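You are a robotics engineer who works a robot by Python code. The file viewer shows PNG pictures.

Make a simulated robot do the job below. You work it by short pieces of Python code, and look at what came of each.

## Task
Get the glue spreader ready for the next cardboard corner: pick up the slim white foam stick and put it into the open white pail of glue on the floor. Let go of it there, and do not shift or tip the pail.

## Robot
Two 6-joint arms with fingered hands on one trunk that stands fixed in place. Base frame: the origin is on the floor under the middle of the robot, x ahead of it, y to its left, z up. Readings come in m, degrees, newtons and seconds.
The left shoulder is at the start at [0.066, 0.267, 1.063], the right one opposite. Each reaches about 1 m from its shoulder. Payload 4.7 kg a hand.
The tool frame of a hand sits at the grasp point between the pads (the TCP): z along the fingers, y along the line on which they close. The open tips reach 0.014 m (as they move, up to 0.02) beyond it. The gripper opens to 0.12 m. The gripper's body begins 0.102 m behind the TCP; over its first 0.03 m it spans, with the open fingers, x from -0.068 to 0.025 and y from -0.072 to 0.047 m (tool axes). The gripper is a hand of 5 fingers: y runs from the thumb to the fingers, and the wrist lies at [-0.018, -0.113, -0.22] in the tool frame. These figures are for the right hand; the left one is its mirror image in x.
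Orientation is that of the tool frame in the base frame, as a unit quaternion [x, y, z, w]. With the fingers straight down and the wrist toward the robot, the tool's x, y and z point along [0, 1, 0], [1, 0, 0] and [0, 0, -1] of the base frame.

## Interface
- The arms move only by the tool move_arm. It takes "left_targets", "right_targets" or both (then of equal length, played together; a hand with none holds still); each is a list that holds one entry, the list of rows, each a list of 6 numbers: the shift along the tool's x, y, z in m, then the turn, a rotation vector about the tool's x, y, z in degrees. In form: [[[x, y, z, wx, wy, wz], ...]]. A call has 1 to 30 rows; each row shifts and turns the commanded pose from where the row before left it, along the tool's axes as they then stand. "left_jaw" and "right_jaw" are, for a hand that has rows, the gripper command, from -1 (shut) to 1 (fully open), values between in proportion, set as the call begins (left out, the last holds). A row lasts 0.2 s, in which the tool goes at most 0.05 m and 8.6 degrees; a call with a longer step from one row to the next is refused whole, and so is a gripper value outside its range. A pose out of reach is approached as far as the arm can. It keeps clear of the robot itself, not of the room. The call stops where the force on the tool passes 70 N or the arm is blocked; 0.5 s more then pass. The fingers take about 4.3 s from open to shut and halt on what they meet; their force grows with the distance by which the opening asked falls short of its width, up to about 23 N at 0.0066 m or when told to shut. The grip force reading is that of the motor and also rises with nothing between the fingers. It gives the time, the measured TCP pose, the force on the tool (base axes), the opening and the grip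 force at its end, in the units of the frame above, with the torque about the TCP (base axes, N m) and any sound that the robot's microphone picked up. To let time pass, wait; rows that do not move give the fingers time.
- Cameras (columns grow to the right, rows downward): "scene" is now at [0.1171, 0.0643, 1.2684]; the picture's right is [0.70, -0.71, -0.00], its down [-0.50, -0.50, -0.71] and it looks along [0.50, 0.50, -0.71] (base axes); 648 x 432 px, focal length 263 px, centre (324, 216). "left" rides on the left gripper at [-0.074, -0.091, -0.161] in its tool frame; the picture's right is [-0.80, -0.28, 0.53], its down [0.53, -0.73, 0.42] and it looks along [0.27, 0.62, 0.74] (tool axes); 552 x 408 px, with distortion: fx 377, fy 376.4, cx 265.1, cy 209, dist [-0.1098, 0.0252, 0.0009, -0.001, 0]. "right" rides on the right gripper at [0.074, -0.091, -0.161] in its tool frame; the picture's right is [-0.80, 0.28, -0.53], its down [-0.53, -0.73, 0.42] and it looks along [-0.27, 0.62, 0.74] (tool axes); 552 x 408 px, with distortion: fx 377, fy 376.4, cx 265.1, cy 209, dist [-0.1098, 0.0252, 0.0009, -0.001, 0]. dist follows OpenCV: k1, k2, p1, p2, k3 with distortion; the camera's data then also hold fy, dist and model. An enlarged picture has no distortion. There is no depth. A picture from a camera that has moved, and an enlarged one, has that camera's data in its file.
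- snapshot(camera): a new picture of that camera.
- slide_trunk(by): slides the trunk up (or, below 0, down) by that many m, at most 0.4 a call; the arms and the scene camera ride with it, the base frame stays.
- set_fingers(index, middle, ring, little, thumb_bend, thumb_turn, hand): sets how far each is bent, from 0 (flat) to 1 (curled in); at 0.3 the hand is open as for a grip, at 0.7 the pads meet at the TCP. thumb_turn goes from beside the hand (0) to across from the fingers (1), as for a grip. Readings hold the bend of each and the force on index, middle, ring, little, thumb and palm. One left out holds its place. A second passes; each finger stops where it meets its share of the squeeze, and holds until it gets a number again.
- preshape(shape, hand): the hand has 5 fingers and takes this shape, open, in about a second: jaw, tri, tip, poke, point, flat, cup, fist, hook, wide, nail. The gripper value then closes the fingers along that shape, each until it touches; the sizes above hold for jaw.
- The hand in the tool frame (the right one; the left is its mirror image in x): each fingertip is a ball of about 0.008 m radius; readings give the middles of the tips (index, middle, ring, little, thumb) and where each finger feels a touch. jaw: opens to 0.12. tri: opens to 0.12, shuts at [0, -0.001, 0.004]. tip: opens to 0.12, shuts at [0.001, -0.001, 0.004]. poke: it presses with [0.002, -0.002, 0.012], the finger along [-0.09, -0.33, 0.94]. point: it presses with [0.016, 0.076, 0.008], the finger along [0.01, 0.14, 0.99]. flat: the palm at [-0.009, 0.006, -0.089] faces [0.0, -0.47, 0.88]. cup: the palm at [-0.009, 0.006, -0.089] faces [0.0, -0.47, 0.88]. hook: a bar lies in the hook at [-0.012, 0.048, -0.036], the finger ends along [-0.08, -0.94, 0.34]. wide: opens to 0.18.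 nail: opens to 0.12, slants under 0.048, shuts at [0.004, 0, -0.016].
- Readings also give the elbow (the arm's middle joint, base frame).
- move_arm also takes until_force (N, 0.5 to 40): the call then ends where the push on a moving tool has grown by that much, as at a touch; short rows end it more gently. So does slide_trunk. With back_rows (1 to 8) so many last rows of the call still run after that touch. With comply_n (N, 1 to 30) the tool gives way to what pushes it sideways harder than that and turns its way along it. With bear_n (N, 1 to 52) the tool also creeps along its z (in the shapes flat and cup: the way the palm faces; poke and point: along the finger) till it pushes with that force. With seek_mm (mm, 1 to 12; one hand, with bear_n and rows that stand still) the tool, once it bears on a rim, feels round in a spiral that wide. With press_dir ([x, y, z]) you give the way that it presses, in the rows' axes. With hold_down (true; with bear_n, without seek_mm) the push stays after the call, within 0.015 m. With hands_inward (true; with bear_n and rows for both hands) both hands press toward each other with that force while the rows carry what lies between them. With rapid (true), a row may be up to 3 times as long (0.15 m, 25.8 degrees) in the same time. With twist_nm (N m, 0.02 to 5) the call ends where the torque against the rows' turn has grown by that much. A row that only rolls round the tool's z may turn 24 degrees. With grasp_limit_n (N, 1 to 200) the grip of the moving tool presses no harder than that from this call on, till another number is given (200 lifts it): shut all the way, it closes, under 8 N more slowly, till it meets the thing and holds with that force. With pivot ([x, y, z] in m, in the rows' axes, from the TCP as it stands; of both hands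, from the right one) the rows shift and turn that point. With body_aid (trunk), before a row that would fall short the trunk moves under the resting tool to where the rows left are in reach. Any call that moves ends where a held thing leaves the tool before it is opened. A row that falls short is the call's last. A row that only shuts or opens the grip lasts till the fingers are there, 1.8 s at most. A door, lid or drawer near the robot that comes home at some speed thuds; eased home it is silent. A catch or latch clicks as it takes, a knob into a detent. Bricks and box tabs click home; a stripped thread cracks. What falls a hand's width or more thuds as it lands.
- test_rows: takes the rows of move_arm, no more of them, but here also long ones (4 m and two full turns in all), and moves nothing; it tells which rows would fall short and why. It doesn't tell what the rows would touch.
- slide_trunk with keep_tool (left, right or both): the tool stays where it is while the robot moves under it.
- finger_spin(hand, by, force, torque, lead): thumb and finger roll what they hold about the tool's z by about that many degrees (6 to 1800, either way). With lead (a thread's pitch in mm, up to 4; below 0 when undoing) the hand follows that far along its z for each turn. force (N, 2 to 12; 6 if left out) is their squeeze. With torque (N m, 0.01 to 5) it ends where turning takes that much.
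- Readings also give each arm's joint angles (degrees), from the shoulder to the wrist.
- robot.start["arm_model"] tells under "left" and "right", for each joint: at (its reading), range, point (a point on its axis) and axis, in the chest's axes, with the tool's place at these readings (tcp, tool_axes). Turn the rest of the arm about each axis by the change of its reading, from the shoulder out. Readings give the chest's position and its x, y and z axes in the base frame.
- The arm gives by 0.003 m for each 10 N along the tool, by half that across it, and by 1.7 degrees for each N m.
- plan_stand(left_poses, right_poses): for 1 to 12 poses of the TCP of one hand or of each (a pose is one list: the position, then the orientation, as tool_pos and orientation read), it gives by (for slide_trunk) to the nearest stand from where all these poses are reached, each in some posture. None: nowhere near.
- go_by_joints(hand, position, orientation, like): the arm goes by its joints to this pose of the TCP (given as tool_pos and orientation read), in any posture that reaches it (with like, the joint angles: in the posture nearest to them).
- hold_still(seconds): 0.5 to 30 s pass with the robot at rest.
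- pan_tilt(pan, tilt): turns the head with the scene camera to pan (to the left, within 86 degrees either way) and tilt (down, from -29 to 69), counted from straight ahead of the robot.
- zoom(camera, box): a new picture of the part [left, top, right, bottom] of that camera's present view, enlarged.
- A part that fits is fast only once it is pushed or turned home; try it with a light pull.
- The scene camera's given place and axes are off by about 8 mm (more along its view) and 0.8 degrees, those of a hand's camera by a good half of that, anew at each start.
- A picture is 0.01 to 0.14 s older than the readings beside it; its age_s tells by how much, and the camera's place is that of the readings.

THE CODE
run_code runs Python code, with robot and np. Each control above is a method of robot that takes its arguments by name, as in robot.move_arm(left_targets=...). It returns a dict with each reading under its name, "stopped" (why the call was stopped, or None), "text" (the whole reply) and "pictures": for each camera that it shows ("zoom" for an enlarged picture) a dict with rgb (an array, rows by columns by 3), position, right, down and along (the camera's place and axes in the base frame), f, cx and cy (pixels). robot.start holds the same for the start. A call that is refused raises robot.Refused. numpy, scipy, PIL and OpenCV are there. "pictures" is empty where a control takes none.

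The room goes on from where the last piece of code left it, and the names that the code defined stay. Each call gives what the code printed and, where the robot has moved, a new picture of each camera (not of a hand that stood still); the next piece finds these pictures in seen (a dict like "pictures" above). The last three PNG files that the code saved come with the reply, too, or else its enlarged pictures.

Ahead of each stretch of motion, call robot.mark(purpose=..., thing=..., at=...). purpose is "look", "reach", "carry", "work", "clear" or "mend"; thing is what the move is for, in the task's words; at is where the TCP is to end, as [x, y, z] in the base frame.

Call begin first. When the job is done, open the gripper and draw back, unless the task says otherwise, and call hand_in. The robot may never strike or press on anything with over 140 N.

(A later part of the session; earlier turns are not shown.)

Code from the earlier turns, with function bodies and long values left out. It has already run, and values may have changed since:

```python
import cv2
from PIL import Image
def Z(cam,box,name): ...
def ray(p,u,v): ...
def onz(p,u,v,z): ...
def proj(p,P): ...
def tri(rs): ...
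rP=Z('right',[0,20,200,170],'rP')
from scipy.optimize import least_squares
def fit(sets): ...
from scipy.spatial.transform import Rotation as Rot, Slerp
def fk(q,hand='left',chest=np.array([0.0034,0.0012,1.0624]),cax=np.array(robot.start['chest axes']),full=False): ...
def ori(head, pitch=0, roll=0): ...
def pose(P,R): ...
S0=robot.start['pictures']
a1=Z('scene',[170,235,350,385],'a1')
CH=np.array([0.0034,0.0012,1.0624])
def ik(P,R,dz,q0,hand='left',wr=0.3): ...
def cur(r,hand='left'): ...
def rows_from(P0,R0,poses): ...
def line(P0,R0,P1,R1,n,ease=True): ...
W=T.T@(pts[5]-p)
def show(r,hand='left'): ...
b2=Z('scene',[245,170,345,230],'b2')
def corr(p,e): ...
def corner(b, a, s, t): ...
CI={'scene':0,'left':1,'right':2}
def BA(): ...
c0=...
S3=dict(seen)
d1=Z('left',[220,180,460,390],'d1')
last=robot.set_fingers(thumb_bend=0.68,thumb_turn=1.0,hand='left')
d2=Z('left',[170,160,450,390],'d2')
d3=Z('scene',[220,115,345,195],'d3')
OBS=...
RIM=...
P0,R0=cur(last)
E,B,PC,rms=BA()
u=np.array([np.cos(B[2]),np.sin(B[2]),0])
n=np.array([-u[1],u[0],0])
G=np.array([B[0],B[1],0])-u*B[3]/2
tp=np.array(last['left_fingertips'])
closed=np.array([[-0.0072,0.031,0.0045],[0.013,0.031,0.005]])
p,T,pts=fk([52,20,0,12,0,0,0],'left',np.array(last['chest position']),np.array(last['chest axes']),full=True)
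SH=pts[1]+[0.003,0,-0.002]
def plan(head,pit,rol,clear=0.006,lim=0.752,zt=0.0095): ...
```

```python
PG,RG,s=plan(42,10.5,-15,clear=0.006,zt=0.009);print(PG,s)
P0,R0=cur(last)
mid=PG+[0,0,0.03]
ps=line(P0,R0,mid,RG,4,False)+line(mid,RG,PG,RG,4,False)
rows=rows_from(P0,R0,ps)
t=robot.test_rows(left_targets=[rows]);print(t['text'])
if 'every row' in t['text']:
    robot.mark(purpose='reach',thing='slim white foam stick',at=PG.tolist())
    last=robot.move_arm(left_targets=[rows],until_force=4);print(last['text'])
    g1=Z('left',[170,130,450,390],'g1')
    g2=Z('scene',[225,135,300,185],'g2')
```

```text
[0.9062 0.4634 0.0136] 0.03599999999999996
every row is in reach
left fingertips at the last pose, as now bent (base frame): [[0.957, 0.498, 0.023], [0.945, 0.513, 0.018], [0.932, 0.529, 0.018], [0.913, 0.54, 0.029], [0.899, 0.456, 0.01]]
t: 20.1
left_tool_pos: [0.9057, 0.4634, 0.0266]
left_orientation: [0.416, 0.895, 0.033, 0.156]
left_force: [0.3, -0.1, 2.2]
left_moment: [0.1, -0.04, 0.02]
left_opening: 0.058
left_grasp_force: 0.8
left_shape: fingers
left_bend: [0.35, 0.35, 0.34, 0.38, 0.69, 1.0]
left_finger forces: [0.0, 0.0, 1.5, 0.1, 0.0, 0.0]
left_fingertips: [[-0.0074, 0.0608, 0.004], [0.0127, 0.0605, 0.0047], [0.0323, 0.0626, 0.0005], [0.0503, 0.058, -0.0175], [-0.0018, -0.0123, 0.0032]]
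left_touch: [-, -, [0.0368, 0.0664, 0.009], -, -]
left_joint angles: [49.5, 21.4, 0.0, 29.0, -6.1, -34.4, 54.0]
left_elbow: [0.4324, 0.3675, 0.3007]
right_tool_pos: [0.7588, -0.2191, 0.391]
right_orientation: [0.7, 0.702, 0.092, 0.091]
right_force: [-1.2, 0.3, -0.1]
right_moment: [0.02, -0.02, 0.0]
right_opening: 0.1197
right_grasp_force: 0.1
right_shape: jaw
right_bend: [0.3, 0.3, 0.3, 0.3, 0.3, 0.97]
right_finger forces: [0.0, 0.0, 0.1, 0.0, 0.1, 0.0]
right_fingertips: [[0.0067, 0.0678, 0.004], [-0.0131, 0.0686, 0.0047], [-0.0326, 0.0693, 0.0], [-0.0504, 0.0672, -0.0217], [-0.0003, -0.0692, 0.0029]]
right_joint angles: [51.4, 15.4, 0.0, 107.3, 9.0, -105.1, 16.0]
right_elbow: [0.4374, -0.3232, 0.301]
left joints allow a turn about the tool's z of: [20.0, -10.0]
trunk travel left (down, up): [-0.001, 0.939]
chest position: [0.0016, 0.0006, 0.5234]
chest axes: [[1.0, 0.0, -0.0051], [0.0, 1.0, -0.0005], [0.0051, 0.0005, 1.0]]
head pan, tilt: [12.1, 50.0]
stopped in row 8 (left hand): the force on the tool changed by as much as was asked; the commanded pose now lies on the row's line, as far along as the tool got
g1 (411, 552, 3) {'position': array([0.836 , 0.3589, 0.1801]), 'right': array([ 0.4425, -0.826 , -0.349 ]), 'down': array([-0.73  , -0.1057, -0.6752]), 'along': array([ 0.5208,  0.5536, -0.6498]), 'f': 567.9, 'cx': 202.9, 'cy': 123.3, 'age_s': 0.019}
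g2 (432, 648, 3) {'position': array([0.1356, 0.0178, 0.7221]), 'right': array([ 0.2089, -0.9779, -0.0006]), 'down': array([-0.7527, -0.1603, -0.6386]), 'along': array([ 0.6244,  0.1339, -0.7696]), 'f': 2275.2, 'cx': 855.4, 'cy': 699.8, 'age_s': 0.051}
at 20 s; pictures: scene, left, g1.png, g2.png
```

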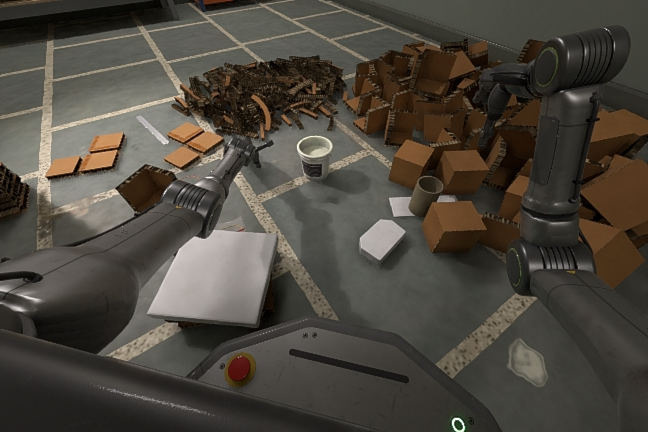

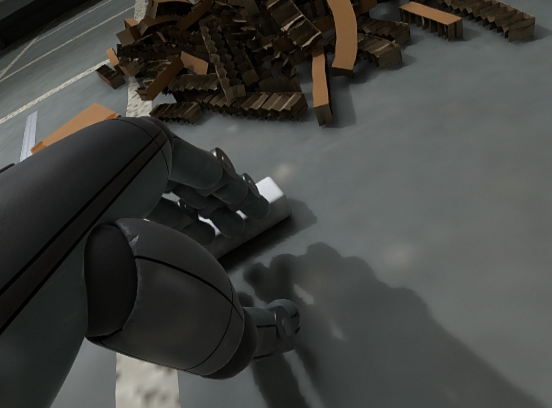

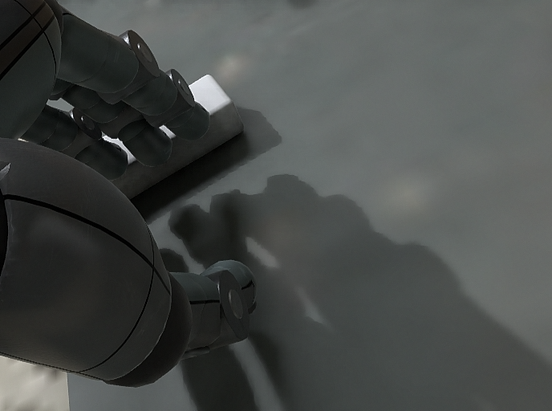

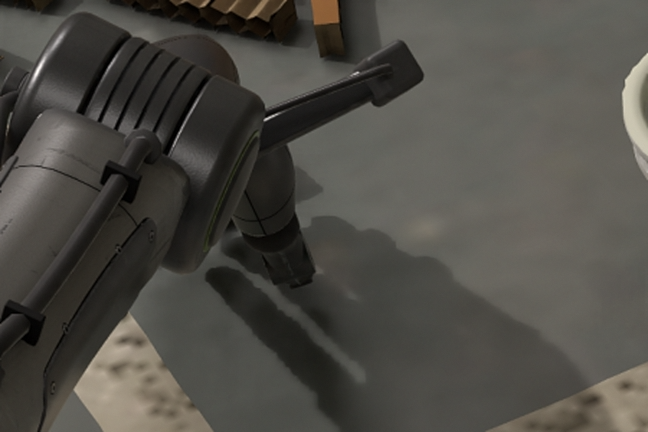

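```python
q=corr(g1,E[1])
print([onz(q,*a) for a in [(208,72,0.02),(235,102,0.02),(244,131,0),(131,200,0),(130,163,0.02)]])
print('old',[corner(B,*i) for i in [(1,1,1),(1,-1,1),(-1,-1,1),(-1,1,1)]])
P0,R0=cur(last);print(P0+np.array(last['left_fingertips'])@R0.T,P0+R0@[0.0368,0.0664,0.009])
im=g1['rgb'].copy()
for t_ in (0,1):
    pts=proj(q,np.array([corner(B,a,s,t_) for a,s in [(1,1),(1,-1),(-1,-1),(-1,1)]]))
    cv2.polylines(im,[pts.round().astype(np.int32)],True,(0,255,0),1)
Image.fromarray(im).save('ov.png')
def ZB(cam,box,name,g=0.6):
    p=robot.zoom(camera=cam,box=box)['pictures']['zoom']
    Image.fromarray((255*(p['rgb']/255.)**g).astype(np.uint8)).save(name+'.png');return p
h1=ZB('left',[160,160,320,280],'h1')
h2=ZB('scene',[195,125,285,195],'h2')
```

```text
[array([1.    , 0.5161, 0.02  ]), array([0.9823, 0.4921, 0.02  ]), array([0.9825, 0.4946, 0.    ]), array([0.9333, 0.532 , 0.    ]), array([0.9404, 0.5259, 0.02  ])]
old [array([1.0053, 0.4434, 0.0199]), array([0.9892, 0.4219, 0.0199]), array([0.8864, 0.499 , 0.0199]), array([0.9025, 0.5205, 0.0199])]
[[0.9561 0.4971 0.0362]
 [0.9439 0.5121 0.0304]
 [0.9323 0.5285 0.0298]
 [0.9125 0.5404 0.0415]
 [0.8987 0.4538 0.0217]] [0.935  0.5338 0.0213]
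at 20 s; pictures: ov.png, h1.png, h2.png
```

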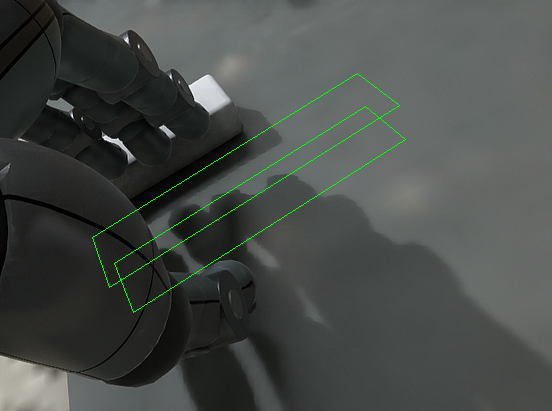

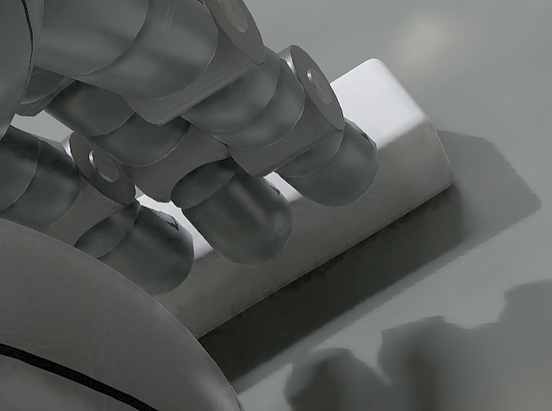

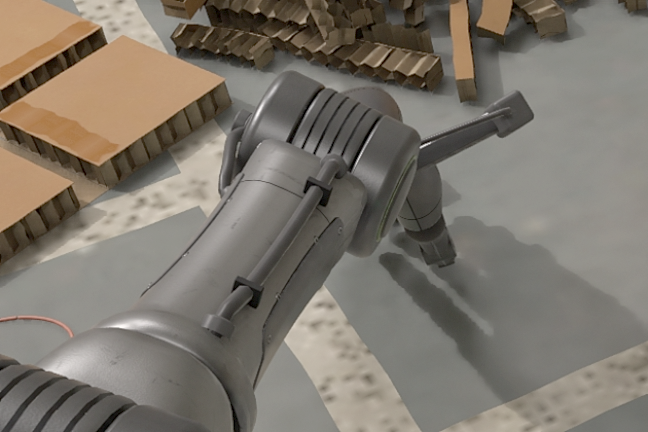

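```python
def fit_stick(obs,edges,x0):
    def res(x):
        b=np.r_[x,B[3:]];r=[]
        for p,cam,id_,uu,vv in obs: r+=list(proj(corr(p,E[CI[cam]]),corner(b,*id_))[0]-[uu,vv])
        for p,cam,(s,t),uu,vv in edges:
            a_,b_=proj(corr(p,E[CI[cam]]),np.array([corner(b,-1,s,t),corner(b,1,s,t)]));d=(b_-a_)/np.linalg.norm(b_-a_)
            r.append(d[0]*(vv-a_[1])-d[1]*(uu-a_[0]))
        return r
    s=least_squares(res,x0,x_scale=0.01);return np.r_[s.x,B[3:]],s.fun
B2,fr=fit_stick([(h1,'left',(1,1,1),376,54),(h1,'left',(1,-1,1),431,120),(h1,'left',(1,-1,0),457,184)],[(h1,'left',(-1,0),199,340),(h1,'left',(-1,0),330,261),(h1,'left',(-1,1),197,266)],[0.94,0.54,-0.64])
print(B2,np.degrees(B2[2]),fr)
def frame(b):
    u=np.array([np.cos(b[2]),np.sin(b[2]),0]);n=np.array([-u[1],u[0],0]);return u,n,np.array([b[0],b[1],0])-u*b[3]/2
u,n,G=frame(B2);tp=np.array(last['left_fingertips']);tp[2]=[0.0322,0.0621,-0.0003]
w=P0+tp@R0.T-G;print('now u',w@u,'n',w@n,'z',w[:,2],np.linalg.norm(P0+R0@W-SH))
for o in [(42,10.5,-15),(45,14,-15),(42,14,-15),(45,16,-16),(48,15,-17)]:
  for um in (0.05,0.06):
    R=ori(*o);P=G+u*um+n*0.004+[0,0,0.028]-R@tp[1];w=P+tp@R.T-G
    print(o,um,P,round(np.linalg.norm(P+R@W-SH),4),'u',w@u,'n',w@n,'z',w[:,2])
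# glue level
for p,cam,pts in [(d3,'scene',[(440,180),(470,168),(500,165),(530,170),(555,183)]),(b2,'scene',[(395,175),(420,154),(460,143),(500,149),(530,168)]),(rP,'right',[(20,130),(60,110),(110,106),(170,120),(230,157),(260,190)])]:
    for z in (0.08,0.09,0.1):
        print(cam,z,[round(float(np.linalg.norm(onz(corr(p,E[CI[cam]]),a,b,z)[:2]-PC[:2])),4) for a,b in pts])
print('inner rim',[round(float(np.linalg.norm(onz(corr(b2,E[0]),a,b,PC[2])[:2]-PC[:2])),4) for a,b in [(377,165),(551,170)]])
print('seat',tri([ray(corr(a1,E[0]),423,199),ray(corr(S0['left'],E[1]),466,229),ray(corr(S3['scene'],E[0]),278,234)]),tri([ray(corr(a1,E[0]),202,364),ray(corr(S3['scene'],E[0]),147,313)]))
```

```text
[ 0.9397  0.5431 -0.6481  0.1285  0.0269  0.0199] -37.134810340635084 [-0.0474  2.208  -1.9808 -2.123   2.3435  0.4427 -3.4399 -2.3284  6.2189]
now u [0.1051 0.0864 0.067  0.0443 0.0856] n [-0.0268 -0.0222 -0.0167 -0.0186 -0.0959] z [0.0362 0.0304 0.0305 0.0415 0.0217] 0.7453833403593606
(42, 10.5, -15) 0.05 [0.8928 0.506  0.0247] 0.7456 u [0.0687 0.05   0.0305 0.0078 0.0497] n [-0.0004  0.004   0.0094  0.0074 -0.0698] z [0.0338 0.028  0.0281 0.0391 0.0198]
(42, 10.5, -15) 0.06 [0.9008 0.4999 0.0247] 0.7509 u [0.0787 0.06   0.0405 0.0178 0.0597] n [-0.0004  0.004   0.0094  0.0074 -0.0698] z [0.0338 0.028  0.0281 0.0391 0.0198]
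(45, 14, -15) 0.05 [0.8957 0.5043 0.021 ] 0.7448 u [0.0689 0.05   0.0303 0.0076 0.0537] n [ 0.0002  0.004   0.0083  0.0045 -0.0691] z [0.0338 0.028  0.0282 0.0388 0.0154]
(45, 14, -15) 0.06 [0.9036 0.4982 0.021 ] 0.7503 u [0.0789 0.06   0.0403 0.0176 0.0637] n [ 0.0002  0.004   0.0083  0.0045 -0.0691] z [0.0338 0.028  0.0282 0.0388 0.0154]
(42, 14, -15) 0.05 [0.8931 0.5062 0.021 ] 0.7427 u [0.0687 0.05   0.0305 0.0077 0.0498] n [-0.0007  0.004   0.0094  0.0068 -0.0692] z [0.0338 0.028  0.0282 0.0388 0.0154]
(42, 14, -15) 0.06 [0.901  0.5001 0.021 ] 0.748 u [0.0787 0.06   0.0405 0.0177 0.0598] n [-0.0007  0.004   0.0094  0.0068 -0.0692] z [0.0338 0.028  0.0282 0.0388 0.0154]
(45, 16, -16) 0.05 [0.8957 0.5045 0.019 ] 0.7431 u [0.0688 0.05   0.0303 0.0074 0.0536] n [-0.      0.004   0.0084  0.0044 -0.0687] z [0.0341 0.028  0.0279 0.0379 0.0132]
(45, 16, -16) 0.06 [0.9037 0.4985 0.019 ] 0.7485 u [0.0788 0.06   0.0403 0.0174 0.0636] n [-0.      0.004   0.0084  0.0044 -0.0687] z [0.0341 0.028  0.0279 0.0379 0.0132]
(48, 15, -17) 0.05 [0.8982 0.5027 0.0203] 0.7451 u [0.0688 0.05   0.0301 0.0073 0.0573] n [ 0.001   0.004   0.0075  0.0026 -0.0687] z [0.0344 0.028  0.0275 0.0372 0.0146]
(48, 15, -17) 0.06 [0.9062 0.4967 0.0203] 0.7506 u [0.0788 0.06   0.0401 0.0173 0.0673] n [ 0.001   0.004   0.0075  0.0026 -0.0687] z [0.0344 0.028  0.0275 0.0372 0.0146]
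scene 0.08 [0.0749, 0.0791, 0.0801, 0.078, 0.0727]
scene 0.09 [0.0635, 0.0655, 0.0662, 0.0651, 0.0625]
scene 0.1 [0.0531, 0.0521, 0.0523, 0.0527, 0.0537]
scene 0.08 [0.0666, 0.0721, 0.0749, 0.0725, 0.0669]
scene 0.09 [0.06, 0.0631, 0.0648, 0.0631, 0.06]
scene 0.1 [0.0545, 0.0544, 0.0547, 0.054, 0.0539]
right 0.08 [0.0652, 0.0704, 0.0734, 0.0737, 0.0698, 0.067]
right 0.09 [0.0588, 0.0619, 0.0637, 0.0637, 0.0613, 0.0606]
right 0.1 [0.0534, 0.0537, 0.054, 0.0537, 0.0532, 0.055]
inner rim [0.0589, 0.059]
seat (array([0.5438, 0.2459, 0.092 ]), [np.float64(0.0010865570614857739), np.float64(0.0020480273515599864), np.float64(0.0009772085312349103)]) (array([0.261 , 0.4782, 0.0903]), [np.float64(0.0003926620778425987), np.float64(0.00039266207784254556)])
at 20 s; pictures: none, as the robot has not moved
```

```python
RD=ori(45,14,-15);PD=G+u*0.055+n*0.0045+[0,0,0.028]-RD@tp[1]
P0,R0=cur(last)
ps=[(P0+[0,0,0.008],R0)]+line(P0+[0,0,0.008],R0,PD+[0,0,0.008],RD,4,False)
rows=rows_from(P0,R0,ps)
t=robot.test_rows(left_targets=[rows]);print(t['text'])
robot.mark(purpose='mend',thing='slim white foam stick',at=PD.tolist())
last=robot.move_arm(left_targets=[rows]);show(last)
P0,R0=cur(last)
rows=rows_from(P0,R0,line(P0,R0,PD-[0,0,0.003],RD,8,False))
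last=robot.move_arm(left_targets=[rows],until_force=2);print(last['text'])
h1=ZB('left',[170,130,400,330],'h1')
P0,R0=cur(last);w=P0+np.array(last['left_fingertips'])@R0.T-G;print('now u',w@u,'n',w@n,'z',w[:,2])
```

```text
every row is in reach
left fingertips at the last pose, as now bent (base frame): [[0.948, 0.539, 0.04], [0.936, 0.554, 0.035], [0.923, 0.569, 0.036], [0.902, 0.579, 0.047], [0.894, 0.493, 0.024]]
t 22.1 stopped None
  left_tool_pos [0.9012, 0.5021, 0.0286]
  left_orientation [0.389, 0.904, 0.058, 0.165]
  left_force [-0.3, -0.7, -0.1]
  left_moment [0.02, 0.01, -0.02]
  left_opening 0.058
  left_grasp_force 0.1
  left_shape fingers
  left_bend [0.35, 0.35, 0.35, 0.38, 0.69, 1.0]
  left_finger forces [0.0, 0.0, 0.0, 0.0, 0.0, 0.0]
  left_fingertips [[-0.0074, 0.0608, 0.004], [0.0127, 0.0605, 0.0047], [0.0327, 0.0613, -0.0009], [0.0503, 0.058, -0.0175], [-0.0018, -0.0123, 0.0032]]
  left_joint angles [48.0, 23.0, 0.0, 29.6, -10.8, -33.2, 59.9]
  left_elbow [0.4223, 0.3819, 0.2954]
  right_tool_pos [0.7588, -0.2191, 0.3912]
  right_force [0.3, -0.4, -0.8]
  right_joint angles [51.4, 15.4, 0.0, 107.3, 9.0, -105.1, 16.0]
  right_elbow [0.4374, -0.3232, 0.301]
  trunk travel left (down, up) [-0.001, 0.939]
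  chest position [0.0017, 0.0006, 0.5235]
  chest axes [[1.0, 0.0, -0.0053], [0.0, 1.0, -0.0007], [0.0053, 0.0007, 1.0]]
t: 23.9
left_tool_pos: [0.9008, 0.5014, 0.0247]
left_orientation: [0.39, 0.904, 0.063, 0.167]
left_force: [0.1, -0.2, 0.7]
left_moment: [0.05, -0.04, 0.02]
left_opening: 0.058
left_grasp_force: 0.2
left_shape: fingers
left_bend: [0.35, 0.35, 0.35, 0.37, 0.69, 1.0]
left_finger forces: [0.0, 0.8, 0.1, 0.0, 0.0, 0.0]
left_fingertips: [[-0.0074, 0.0608, 0.004], [0.0132, 0.0611, 0.0034], [0.0327, 0.0613, -0.0009], [0.0503, 0.058, -0.0175], [-0.0018, -0.0123, 0.0032]]
left_touch: [-, [0.0177, 0.0632, 0.0143], -, -, -]
left_joint angles: [48.0, 22.8, 0.0, 28.8, -11.9, -32.2, 60.8]
left_elbow: [0.4233, 0.3795, 0.2938]
right_tool_pos: [0.7587, -0.2192, 0.391]
right_orientation: [0.7, 0.702, 0.092, 0.091]
right_force: [-1.0, -0.3, 0.4]
right_moment: [0.02, 0.0, 0.01]
right_opening: 0.1197
right_grasp_force: 0.0
right_shape: jaw
right_bend: [0.3, 0.3, 0.3, 0.3, 0.3, 0.97]
right_finger forces: [0.1, 0.0, 0.0, 0.1, 0.0, 0.0]
right_fingertips: [[0.0067, 0.0678, 0.004], [-0.0131, 0.0686, 0.0047], [-0.0326, 0.0693, 0.0], [-0.0504, 0.0672, -0.0217], [-0.0003, -0.0692, 0.0029]]
right_joint angles: [51.4, 15.4, 0.0, 107.3, 9.0, -105.1, 16.0]
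right_elbow: [0.4374, -0.3232, 0.301]
left joints allow a turn about the tool's z of: [20.0, -10.0]
trunk travel left (down, up): [-0.001, 0.939]
chest position: [0.0016, 0.0006, 0.5235]
chest axes: [[1.0, 0.0, -0.0052], [0.0, 1.0, -0.0006], [0.0052, 0.0006, 1.0]]
head pan, tilt: [12.1, 50.0]
stopped in row 6 (left hand): the force on the tool changed by as much as was asked; the commanded pose now lies on the row's line, as far along as the tool got
now u [0.0745 0.0548 0.0351 0.0132 0.0595] n [ 0.0011  0.0052  0.0083  0.0052 -0.0683] z [0.0377 0.0331 0.0322 0.0425 0.0192]
at 24 s; pictures: scene, left, h1.png
```

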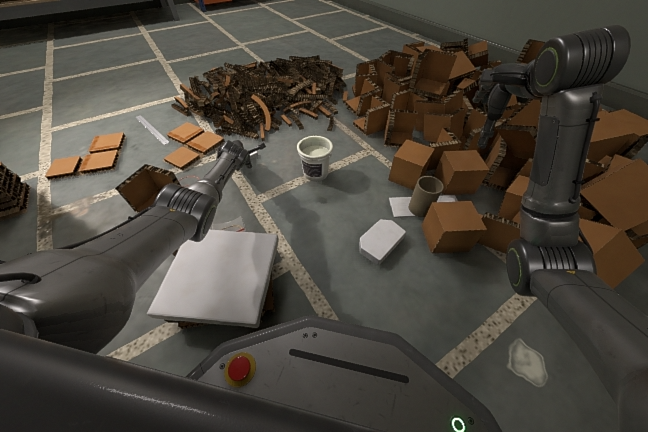

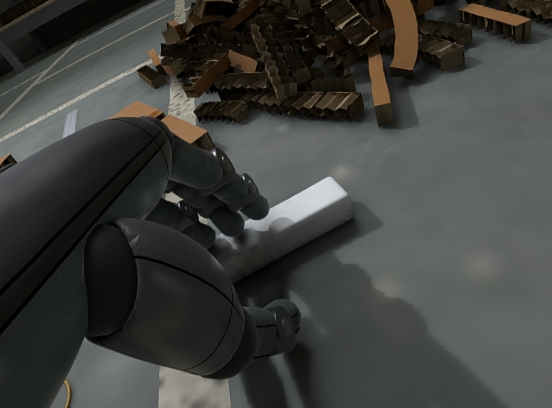

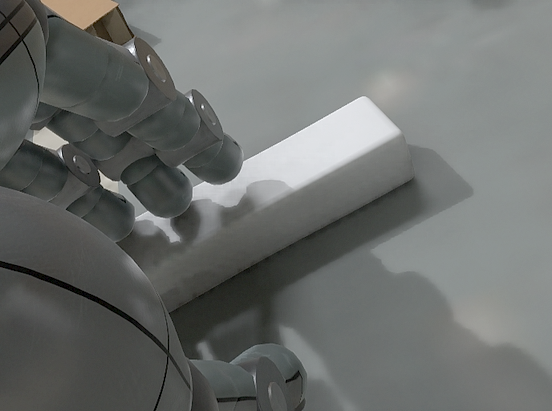

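```python
print('bands',[onz(corr(a1,E[0]),a,b,0) for a,b in [(272,47),(286,70),(272,88),(261,68),(252,48),(210,55)]],'bag',[onz(corr(a1,E[0]),a,b,0) for a,b in [(345,142),(289,160),(360,190)]])
B3,fr=fit_stick([(h1,'left',(1,1,1),365,93),(h1,'left',(1,-1,1),405,134),(h1,'left',(1,-1,0),418,178)],[(h1,'left',(-1,0),170,314)],B2[:3]);print(B3,fr)
P0,R0=cur(last)
dv=np.array([-0.72,-0.69,0])
robot.mark(purpose='mend',thing='slim white foam stick',at=[0.822,0.440,0.0225])
ps=[(P0+[0,0,-0.002],R0)]+[(P0+[0,0,-0.0022]+dv*s,R0) for s in (0.003,0.007,0.011)]
last=robot.move_arm(left_targets=[rows_from(P0,R0,ps)]);show(last)
h1=ZB('left',[170,130,400,330],'h1')
```

```text
bands [array([0.8035, 0.6333, 0.    ]), array([0.7615, 0.5868, 0.    ]), array([0.7202, 0.5973, 0.    ]), array([0.7556, 0.6349, 0.    ]), array([0.7933, 0.6702, 0.    ]), array([0.7618, 0.7426, 0.    ])] bag [array([ 0.6469,  0.4275, -0.    ]), array([0.5946, 0.5115, 0.    ]), array([0.5697, 0.3726, 0.    ])]
[ 0.9393  0.5436 -0.647   0.1285  0.0269  0.0199] [ 0.4037  1.3007 -0.4707 -0.8875  0.2076 -0.1269  0.1026]
t 25.1 stopped None
  left_tool_pos [0.8927, 0.4938, 0.0235]
  left_orientation [0.39, 0.903, 0.065, 0.168]
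  left_force [0.2, -0.2, 1.5]
  left_moment [0.13, -0.07, 0.0]
  left_opening 0.058
  left_grasp_force 1.5
  left_shape fingers
  left_bend [0.35, 0.34, 0.35, 0.37, 0.69, 1.0]
  left_finger forces [0.0, 2.0, 0.5, 0.1, 0.0, 0.1]
  left_fingertips [[-0.0074, 0.0608, 0.004], [0.0132, 0.0616, 0.004], [0.0327, 0.0613, -0.0009], [0.0502, 0.0582, -0.0182], [-0.0018, -0.0123, 0.0032]]
  left_touch [None, [0.0187, 0.0641, 0.014], [0.0374, 0.0648, 0.0083], None, None]
  left_joint angles [45.1, 22.2, 0.0, 35.0, -12.2, -35.4, 60.8]
  left_elbow [0.4086, 0.3829, 0.2753]
  right_tool_pos [0.7587, -0.2192, 0.3912]
  right_force [0.9, 0.5, 0.5]
  right_joint angles [51.4, 15.4, 0.0, 107.3, 9.0, -105.0, 16.0]
  right_elbow [0.4374, -0.3232, 0.301]
  trunk travel left (down, up) [-0.001, 0.939]
  chest position [0.0015, 0.0006, 0.5235]
  chest axes [[1.0, 0.0, -0.0049], [0.0, 1.0, -0.0004], [0.0049, 0.0004, 1.0]]
at 25 s; pictures: scene, left, h1.png
```

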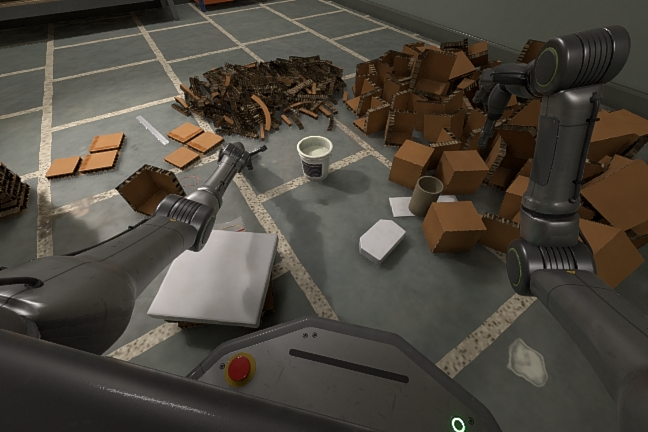

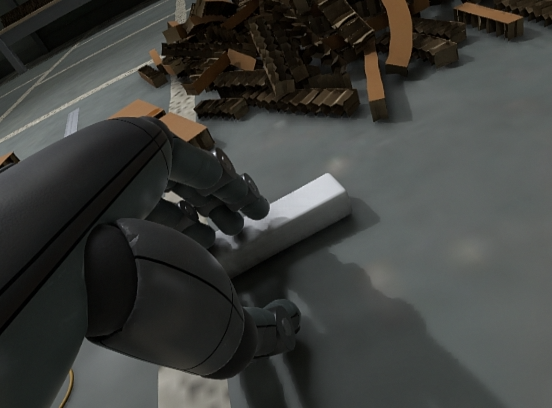

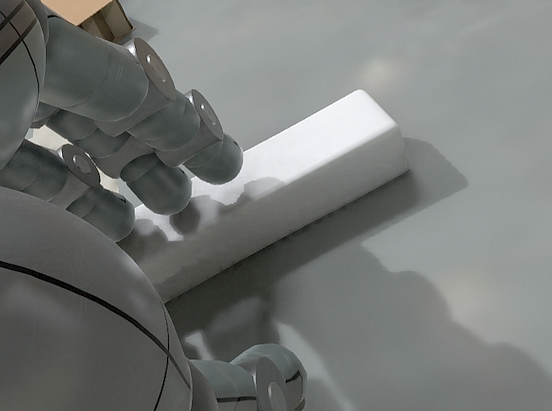

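```python
B3,fr=fit_stick([(h1,'left',(1,1,1),360,86),(h1,'left',(1,-1,1),400,126),(h1,'left',(1,-1,0),413,169)],[(h1,'left',(-1,0),166,305)],B2[:3]);print(B3,fr)
P0,R0=cur(last);FT=np.array([0.0187,0.0641,0.014]);F0=P0+R0@FT;print(F0)
def el(P,R,q0=None):
    q,e,er=ik(np.array(P),R,-0.539,last['left_joint angles'] if q0 is None else q0);return q.round(0),round(e,4),fk(q,'left',CH+[0,0,-0.539],full=True)[2][3],round(np.linalg.norm(P+R@W-SH),4)
print(el(P0,R0))
for d,yaw in [([-0.055,-0.055,0],-20),([-0.065,-0.06,0],-20),([-0.05,-0.06,0],-25)]:
    Rz=Rot.from_euler('z',yaw,degrees=True).as_matrix();F1=F0+d;R1=Rz@R0;P1=F1-R1@FT
    c=F1+Rz@(np.array([B3[0],B3[1],0.01])-F0);b=np.r_[c[:2],B3[2]+np.radians(yaw),B[3:]]
    uu,nn,GG=frame(b);print(d,yaw,'end',P1,el(P1,R1),'stick',c,GG)
    for pit,rol in ((3,0),(3,6)):
        Pg=GG+uu*0.10+[0,0,0.017];print('    grasp',Pg,el(Pg,ori(53+yaw,pit,rol)))
for o in [(33,3,-50),(20,3,-50),(10,3,-50),(0,10,-55)]:
    R=ori(*o);d=R@[1,0,0];P=np.array([0.925,0.2235,0.095])+0.025*np.array([d[0],d[1],0])/np.hypot(d[0],d[1])-d*0.10
    print(o,d,P,el(P,R))
k1=ZB('scene',[0,170,300,370],'k1')
```

```text
[ 0.9349  0.5394 -0.6471  0.1285  0.0269  0.0199] [ 0.7988  1.1217 -0.8495 -1.4889  0.1231  0.4886 -0.0658]
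[0.9295 0.5512 0.0216]
(array([ 46.,  22.,   0.,  33., -13., -34.,  61.]), np.float64(0.0), array([0.4127, 0.3805, 0.2788]), np.float64(0.7382))
[-0.055, -0.055, 0] -20 end [0.8203 0.4548 0.0235] (array([ 29.,  25.,   0.,  63.,  15., -41.,  30.]), np.float64(0.0), array([0.3159, 0.4256, 0.2062]), np.float64(0.6733)) stick [0.8755 0.4832 0.01  ] [0.8406 0.5372 0.    ]
    grasp [0.8949 0.4533 0.017 ] (array([ 60.,  20.,   0.,  10.,  -6., -36.,  40.]), np.float64(0.009), array([0.4748, 0.3398, 0.3643]), np.float64(0.7657))
    grasp [0.8949 0.4533 0.017 ] (array([ 61.,  19.,   0.,  10., -14., -40.,  43.]), np.float64(0.0149), array([0.4774, 0.3288, 0.3656]), np.float64(0.7736))
[-0.065, -0.06, 0] -20 end [0.8103 0.4498 0.0235] (array([ 28.,  25.,   0.,  66.,  14., -42.,  31.]), np.float64(0.0), array([0.3054, 0.4258, 0.1989]), np.float64(0.6637)) stick [0.8655 0.4782 0.01  ] [0.8306 0.5322 0.    ]
    grasp [0.8849 0.4483 0.017 ] (array([ 60.,  20.,   0.,  10.,  -6., -37.,  40.]), np.float64(0.001), array([0.4748, 0.3378, 0.3633]), np.float64(0.7558))
    grasp [0.8849 0.4483 0.017 ] (array([ 61.,  19.,   0.,  10., -14., -40.,  43.]), np.float64(0.0072), array([0.4774, 0.3264, 0.3646]), np.float64(0.7638))
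[-0.05, -0.06, 0] -25 end [0.8219 0.4547 0.0235] (array([ 30.,  26.,   0.,  61.,  23., -39.,  20.]), np.float64(0.0), array([0.3191, 0.4334, 0.2125]), np.float64(0.6796)) stick [0.8793 0.4782 0.01  ] [0.8492 0.535  0.    ]
    grasp [0.8961 0.4466 0.017 ] (array([ 60.,  20.,   0.,  10.,  -1., -34.,  32.]), np.float64(0.0074), array([0.4743, 0.3418, 0.364 ]), np.float64(0.7636))
    grasp [0.8961 0.4466 0.017 ] (array([ 61.,  19.,   0.,  10., -10., -37.,  36.]), np.float64(0.012), array([0.477 , 0.3302, 0.3651]), np.float64(0.7697))
(33, 3, -50) [-0.3165  0.5609 -0.765 ] [0.9444 0.1892 0.1715] (array([ 47.,  12.,   0.,  55.,  20., -39.,  53.]), np.float64(0.0), array([0.4204, 0.3047, 0.2656]), np.float64(0.698))
(20, 3, -50) [-0.1822  0.6177 -0.765 ] [0.9361 0.1857 0.1715] (array([ 50.,  15.,   0.,  47.,  45., -41.,  28.]), np.float64(0.0), array([0.4343, 0.3244, 0.288 ]), np.float64(0.715))
(10, 3, -50) [-0.0721  0.64   -0.765 ] [0.9294 0.1843 0.1715] (array([ 54.,  17.,   0.,  37.,  62., -44.,   7.]), np.float64(0.0), array([0.4535, 0.3316, 0.3197]), np.float64(0.7345))
(0, 10, -55) [ 0.1422  0.5736 -0.8067] [0.9168 0.1904 0.1757] (array([ 61.,  20.,   0.,  14.,  93., -49., -31.]), np.float64(0.0), array([0.4788, 0.3337, 0.3708]), np.float64(0.7543))
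at 25 s; pictures: k1.png
```

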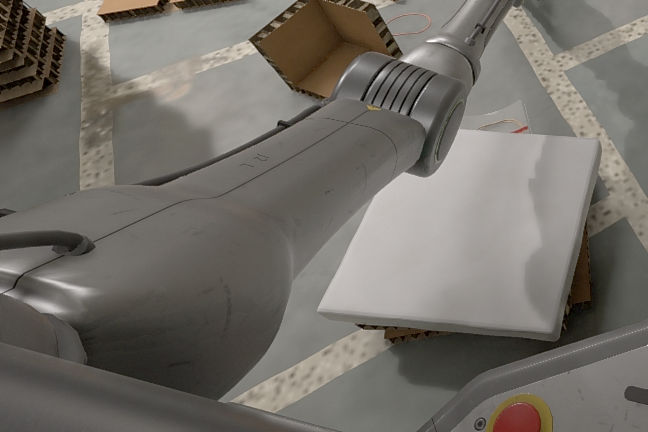

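```python
FC=FT+R0.T@np.array([0,0,0.008]);Fc0=P0+R0@FC;Rd0=R0.copy()
Fc1=Fc0+[-0.078,-0.066,0];Rd1=ori(24,5,-16.5)
path=[(F-R@FC,R) for F,R in line(Fc0,Rd0,Fc1,Rd1,16,False)]
DR=rows_from(P0,R0,path)
print(el(*path[-1]),robot.test_rows(left_targets=[DR])['text'])
robot.mark(purpose='mend',thing='slim white foam stick',at=path[-1][0].tolist())
last=robot.move_arm(left_targets=[DR[:4]]);show(last)
h1=ZB('left',[170,130,400,330],'h1')
```

```text
(array([ 30.,  27.,   0.,  67.,  23., -53.,  28.]), np.float64(0.0), array([0.3177, 0.4403, 0.2153]), np.float64(0.6622)) every row is in reach
left fingertips at the last pose, as now bent (base frame): [[0.855, 0.463, 0.037], [0.848, 0.481, 0.032], [0.84, 0.5, 0.03], [0.826, 0.518, 0.042], [0.786, 0.439, 0.031]]
t 26.6 stopped None
  left_tool_pos [0.8672, 0.4815, 0.026]
  left_orientation [0.428, 0.888, 0.038, 0.162]
  left_force [0.6, 0.2, 2.7]
  left_moment [0.16, -0.11, -0.04]
  left_opening 0.058
  left_grasp_force 1.9
  left_shape fingers
  left_bend [0.35, 0.34, 0.35, 0.37, 0.69, 1.0]
  left_finger forces [0.0, 1.9, 0.7, 0.0, 0.0, 0.0]
  left_fingertips [[-0.0074, 0.0608, 0.004], [0.0132, 0.0616, 0.004], [0.0327, 0.0613, -0.0009], [0.0508, 0.059, -0.0186], [-0.0018, -0.0123, 0.0032]]
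  left_touch [None, [0.0182, 0.064, 0.0138], [0.0371, 0.0662, 0.0087], None, None]
  left_joint angles [39.1, 23.5, 0.0, 48.1, -1.1, -41.8, 49.7]
  left_elbow [0.3775, 0.4033, 0.2463]
  right_tool_pos [0.7587, -0.2193, 0.3913]
  right_force [-0.6, -0.4, -0.4]
  right_joint angles [51.4, 15.4, 0.0, 107.3, 9.0, -105.0, 16.0]
  right_elbow [0.4374, -0.3232, 0.301]
  trunk travel left (down, up) [-0.001, 0.939]
  chest position [0.0014, 0.0006, 0.5235]
  chest axes [[1.0, -0.0001, -0.0047], [0.0001, 1.0, -0.0005], [0.0047, 0.0005, 1.0]]
at 27 s; pictures: scene, left, h1.png
```

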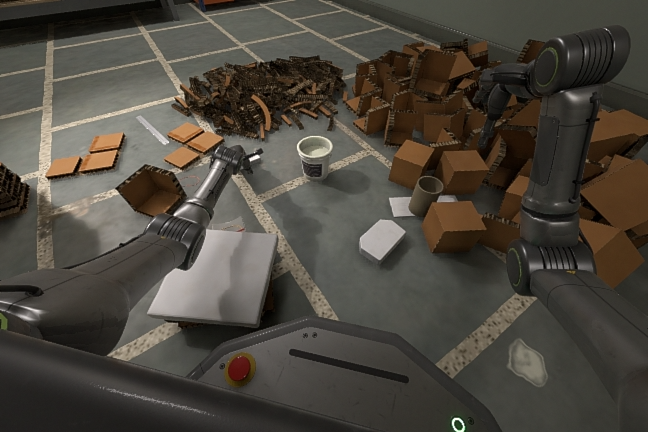

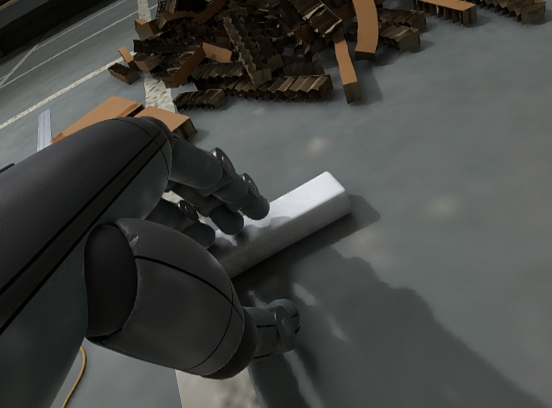

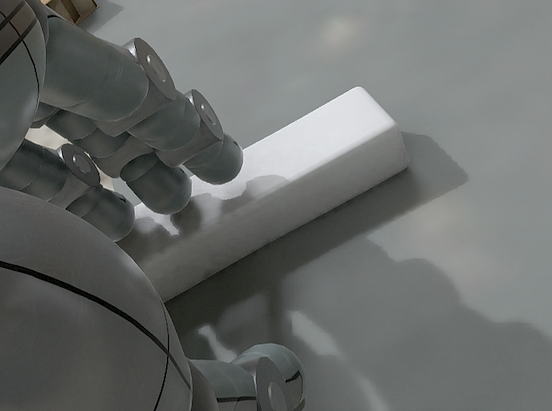

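```python
last=robot.move_arm(left_targets=[DR[4:]]);show(last)
h1=ZB('left',[170,130,400,330],'h1')
k1=ZB('scene',[130,130,310,290],'k1')
```

```text
t 30.1 stopped None
  left_tool_pos [0.7967, 0.4459, 0.0354]
  left_orientation [0.542, 0.827, -0.043, 0.144]
  left_force [0.7, -0.5, 2.9]
  left_moment [0.12, -0.09, 0.02]
  left_opening 0.058
  left_grasp_force 0.8
  left_shape fingers
  left_bend [0.35, 0.35, 0.35, 0.36, 0.69, 1.0]
  left_finger forces [0.1, 0.0, 2.6, 0.0, 0.0, 0.0]
  left_fingertips [[-0.0074, 0.0608, 0.004], [0.0132, 0.0607, 0.0044], [0.0313, 0.0617, -0.0006], [0.0511, 0.0595, -0.019], [-0.0018, -0.0123, 0.0032]]
  left_touch [None, None, [0.0375, 0.0667, 0.0089], None, None]
  left_joint angles [29.6, 27.4, 0.0, 67.5, 23.0, -53.4, 28.5]
  left_elbow [0.3148, 0.4408, 0.2185]
  right_tool_pos [0.7587, -0.2191, 0.3914]
  right_force [0.1, -0.5, -0.3]
  right_joint angles [51.4, 15.4, 0.0, 107.3, 9.0, -105.0, 16.0]
  right_elbow [0.4374, -0.3232, 0.301]
  trunk travel left (down, up) [-0.001, 0.939]
  chest position [0.0013, 0.0006, 0.5236]
  chest axes [[1.0, 0.0, -0.0045], [0.0, 1.0, -0.0006], [0.0045, 0.0006, 1.0]]
at 30 s; pictures: scene, left, h1.png, k1.png
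```

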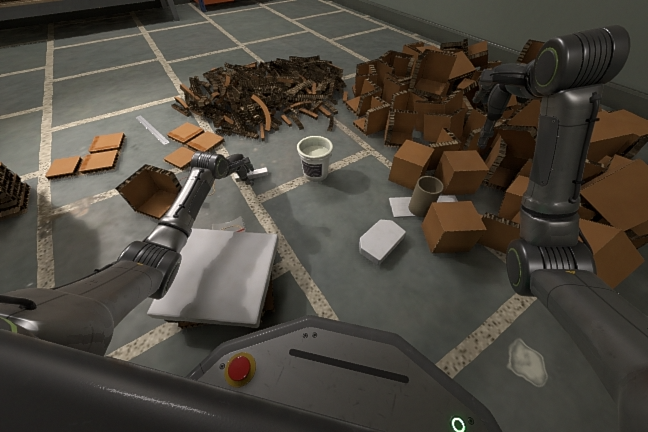

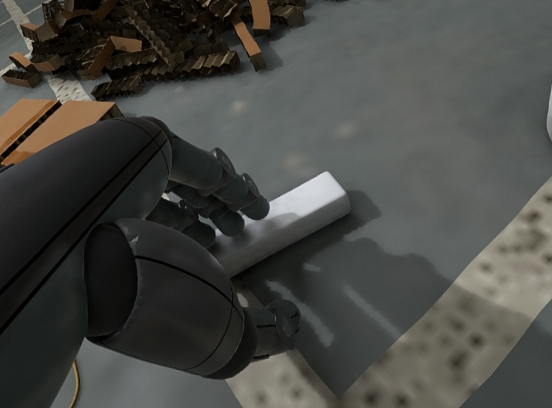

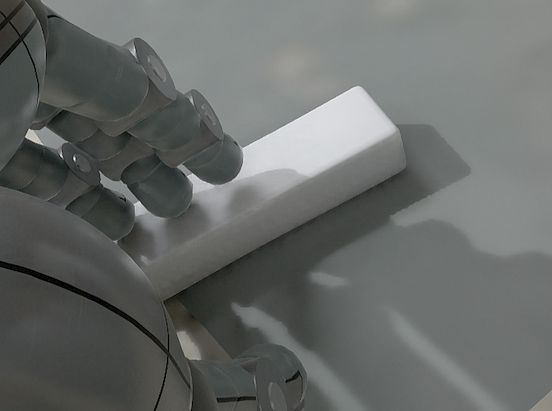

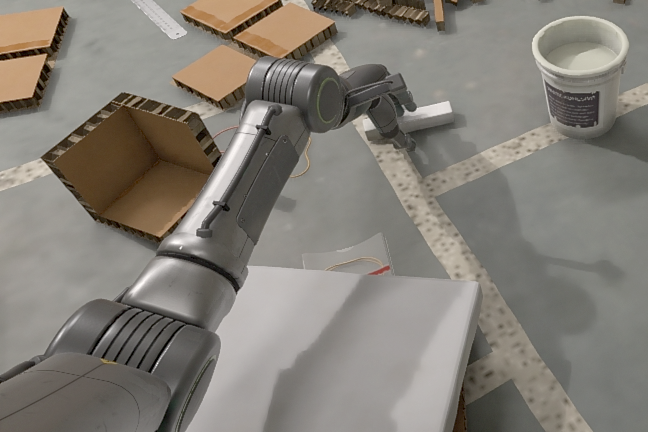

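```python
B4,fr=fit_stick([(h1,'left',(1,1,1),359,82),(h1,'left',(1,-1,1),400,126),(h1,'left',(1,-1,0),409,168)],[(h1,'left',(-1,0),165,301)],[0.86,0.47,-1.0]);print(B4,np.degrees(B4[2]),fr)
u,n,G=frame(B4);hd=np.degrees(B4[2])+90
RG=ori(hd,2,-5);PG=G+u*0.099+[0,0,0.0185];print(PG,el(PG,RG))
P0,R0=cur(last)
PU=P0+[0,0,0.010];PHV=PG+[0,0,0.028]
ps=[(PU,R0)]+line(PU,R0,PHV,RG,6)
print([ (P+np.array(last['left_fingertips'])@R.T)[:,2].min().round(4) for P,R in ps])
rows=rows_from(P0,R0,ps);t=robot.test_rows(left_targets=[rows]);print(t['text'])
if 'every row' in t['text']:
    robot.mark(purpose='reach',thing='slim white foam stick',at=PG.tolist())
    last=robot.move_arm(left_targets=[rows],left_jaw=0.0);show(last)
    h1=ZB('left',[170,170,400,400],'h1')
```

```text
[ 0.8539  0.4705 -1.009   0.1285  0.0269  0.0199] -57.81324254948349 [ 0.1797 -0.065   0.2246  1.8262 -0.4066 -1.846  -0.0643]
[0.8724 0.4411 0.0185] (array([ 50.,  21.,   0.,  33.,   2., -47.,  36.]), np.float64(0.0), array([0.4323, 0.3664, 0.2994]), np.float64(0.7395))
[np.float64(0.0418), np.float64(0.042), np.float64(0.0422), np.float64(0.0425), np.float64(0.0427), np.float64(0.0429), np.float64(0.043)]
every row is in reach
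left fingertips at the last pose, as now bent (base frame): [[0.927, 0.467, 0.043], [0.916, 0.484, 0.042], [0.907, 0.501, 0.045], [0.894, 0.517, 0.062], [0.862, 0.433, 0.042]]
t 32.1 stopped None
  left_tool_pos [0.8718, 0.4418, 0.0458]
  left_orientation [0.485, 0.873, -0.01, 0.044]
  left_force [-0.6, 0.0, 0.3]
  left_moment [-0.02, -0.01, -0.01]
  left_opening 0.0595
  left_grasp_force 0.1
  left_shape jaw
  left_bend [0.5, 0.5, 0.5, 0.5, 0.5, 1.0]
  left_finger forces [0.1, 0.0, 0.1, 0.0, 0.0, 0.1]
  left_fingertips [[-0.0075, 0.0384, 0.0049], [0.0131, 0.0394, 0.0043], [0.0334, 0.039, -0.0002], [0.0504, 0.0415, -0.0151], [-0.0003, -0.0394, 0.0042]]
  left_joint angles [48.2, 22.1, 0.0, 40.7, 3.8, -54.3, 35.1]
  left_elbow [0.4255, 0.3764, 0.2965]
  right_tool_pos [0.7587, -0.2191, 0.3912]
  right_force [0.0, -0.1, 0.3]
  right_joint angles [51.4, 15.4, 0.0, 107.3, 9.0, -105.1, 16.0]
  right_elbow [0.4374, -0.3232, 0.301]
  trunk travel left (down, up) [-0.001, 0.939]
  chest position [0.0017, 0.0006, 0.5235]
  chest axes [[1.0, 0.0001, -0.0053], [-0.0001, 1.0, -0.0005], [0.0053, 0.0005, 1.0]]
at 32 s; pictures: scene, left, h1.png
```

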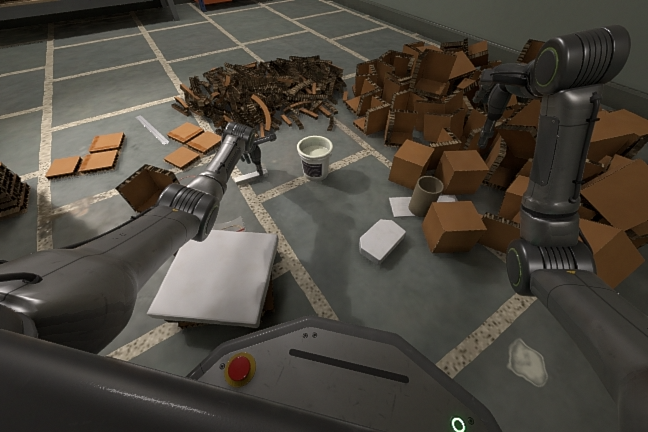

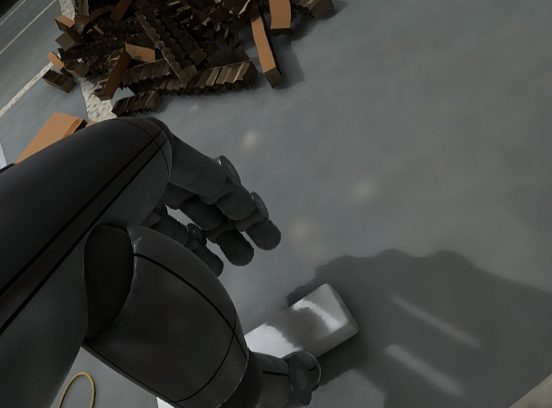

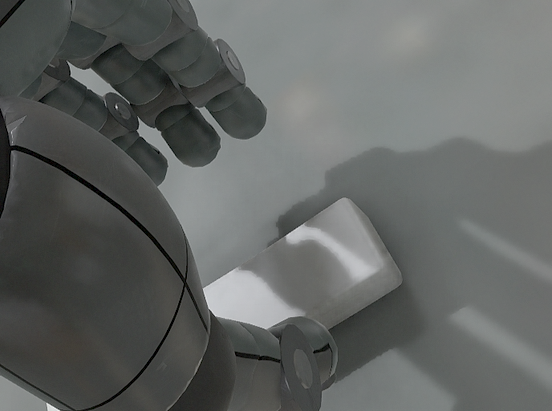

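```python
B5,fr=fit_stick([(h1,'left',(1,1,1),346,195),(h1,'left',(1,-1,1),386,264),(h1,'left',(1,-1,0),405,282)],[(h1,'left',(1,1),204,288)],B4[:3]);print(B5,np.degrees(B5[2]),fr)
if np.linalg.norm(B5[:2]-B4[:2])<0.006:
    u,n,G=frame(B5);PG=G+u*0.099+[0,0,0.0187]
    P0,R0=cur(last)
    robot.mark(purpose='reach',thing='slim white foam stick',at=PG.tolist())
    last=robot.move_arm(left_targets=[rows_from(P0,R0,line(P0,R0,PG,RG,5))],until_force=3);show(last)
    if last['stopped'] is None:
        last=robot.move_arm(left_targets=[[[0]*6]],left_jaw=-1,grasp_limit_n=9);show(last)
h1=ZB('left',[170,170,400,400],'h1')
k1=ZB('scene',[215,145,290,195],'k1')
```

```text
[ 0.8408  0.4649 -0.898   0.1285  0.0269  0.0199] -51.45094403775854 [-0.8534 -0.263   0.8038  0.9504  0.0827 -0.5784  0.2978]
at 32 s; pictures: h1.png, k1.png
```

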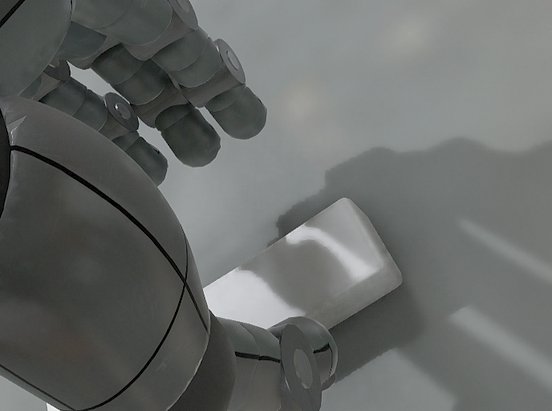

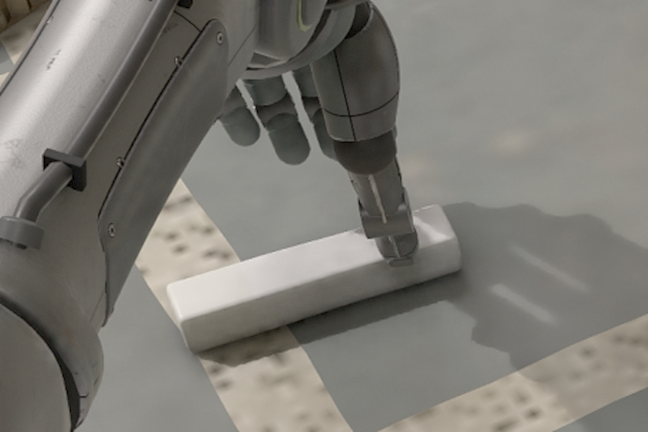

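```python
B5,fr=fit_stick([(h1,'left',(1,1,1),346,195),(h1,'left',(1,-1,1),386,264),(h1,'left',(1,-1,0),405,282),(k1,'scene',(-1,1,1),163,285),(k1,'scene',(-1,-1,1),180,321),(k1,'scene',(-1,-1,0),191,355),(k1,'scene',(1,1,1),439,202),(k1,'scene',(1,-1,0),463,268)],[(h1,'left',(1,1),204,288)],B4[:3]);print(B5,np.degrees(B5[2]),fr)
u,n,G=frame(B5);PG=G+u*0.100+[0,0,0.0187];RG=ori(np.degrees(B5[2])+90,2,-5);print(PG,el(PG,RG))
P0,R0=cur(last)
robot.mark(purpose='reach',thing='slim white foam stick',at=PG.tolist())
mid=PG+[0,0,0.014]
last=robot.move_arm(left_targets=[rows_from(P0,R0,line(P0,R0,mid,RG,2,False)+line(mid,RG,PG,RG,3,False))],until_force=3);show(last)
if last['stopped'] is None:
    last=robot.move_arm(left_targets=[[[0]*6]],left_jaw=-1,grasp_limit_n=9);show(last)
h1=ZB('left',[170,170,400,400],'h1')
k1=ZB('scene',[215,145,290,195],'k1')
```

```text
[ 0.8409  0.4655 -0.904   0.1285  0.0269  0.0199] -51.79402690328445 [-1.7491  0.1824 -0.6384  1.6944 -1.2668  0.1063  2.929  -0.2145  0.7222
  0.7042  1.2295 -1.02   -0.1371 -0.1179  1.2647  0.768   1.3389]
[0.863  0.4375 0.0187] (array([ 48.,  20.,   0.,  38.,  -3., -53.,  45.]), np.float64(0.0), array([0.4229, 0.3619, 0.2842]), np.float64(0.7317))
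t 33.8 stopped None
  left_tool_pos [0.8615, 0.4368, 0.0176]
  left_orientation [0.436, 0.899, -0.001, 0.047]
  left_force [0.4, -0.1, 0.2]
  left_moment [0.02, -0.02, 0.01]
  left_opening 0.0595
  left_grasp_force 0.1
  left_shape jaw
  left_bend [0.5, 0.5, 0.5, 0.5, 0.5, 1.0]
  left_finger forces [0.0, 0.0, 0.0, 0.0, 0.1, 0.0]
  left_fingertips [[-0.0075, 0.0384, 0.0049], [0.0131, 0.0394, 0.0043], [0.0334, 0.039, -0.0002], [0.0504, 0.0415, -0.0151], [-0.0003, -0.0394, 0.0042]]
  left_joint angles [46.8, 19.8, 0.0, 40.0, -3.7, -53.7, 45.0]
  left_elbow [0.4188, 0.3625, 0.2809]
  right_tool_pos [0.7587, -0.2191, 0.3911]
  right_force [1.0, 0.3, -0.7]
  right_joint angles [51.4, 15.4, 0.0, 107.3, 9.0, -105.1, 16.0]
  right_elbow [0.4374, -0.3232, 0.301]
  trunk travel left (down, up) [-0.001, 0.939]
  chest position [0.0017, 0.0006, 0.5235]
  chest axes [[1.0, 0.0, -0.0053], [0.0, 1.0, -0.0005], [0.0053, 0.0005, 1.0]]
t 36.1 stopped None
  left_tool_pos [0.8615, 0.4368, 0.0179]
  left_orientation [0.436, 0.899, -0.001, 0.047]
  left_force [0.5, -0.1, -0.1]
  left_mean force [-0.12, -0.01, 0.02]
  left_moment [0.0, 0.0, 0.01]
  left_opening 0.0214
  left_grasp_force 8.6
  left_shape jaw
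  left_bend [0.64, 0.64, 0.64, 0.69, 0.6, 1.0]
  left_finger forces [6.3, 2.5, 0.8, 0.0, 9.7, 0.0]
  left_fingertips [[-0.0069, 0.0175, 0.0052], [0.0134, 0.0184, 0.0039], [0.0332, 0.0177, 0.0002], [0.0512, 0.0127, -0.0151], [0.0002, -0.0246, 0.0043]]
  left_touch [[-0.0084, 0.0112, 0.0056], [0.013, 0.0114, 0.004], [0.034, 0.0109, 0.0005], None, [0.0004, -0.0179, 0.0049]]
  left_joint angles [46.7, 19.8, 0.0, 40.1, -3.7, -53.7, 45.0]
  left_elbow [0.4188, 0.3625, 0.2809]
  right_tool_pos [0.7587, -0.2192, 0.3911]
  right_force [0.3, 0.3, -0.6]
  right_joint angles [51.4, 15.4, 0.0, 107.3, 9.0, -105.1, 16.0]
  right_elbow [0.4374, -0.3232, 0.301]
  trunk travel left (down, up) [-0.001, 0.939]
  chest position [0.0016, 0.0005, 0.5235]
  chest axes [[1.0, 0.0, -0.0052], [0.0, 1.0, -0.0005], [0.0052, 0.0005, 1.0]]
at 36 s; pictures: scene, left, h1.png, k1.png
```

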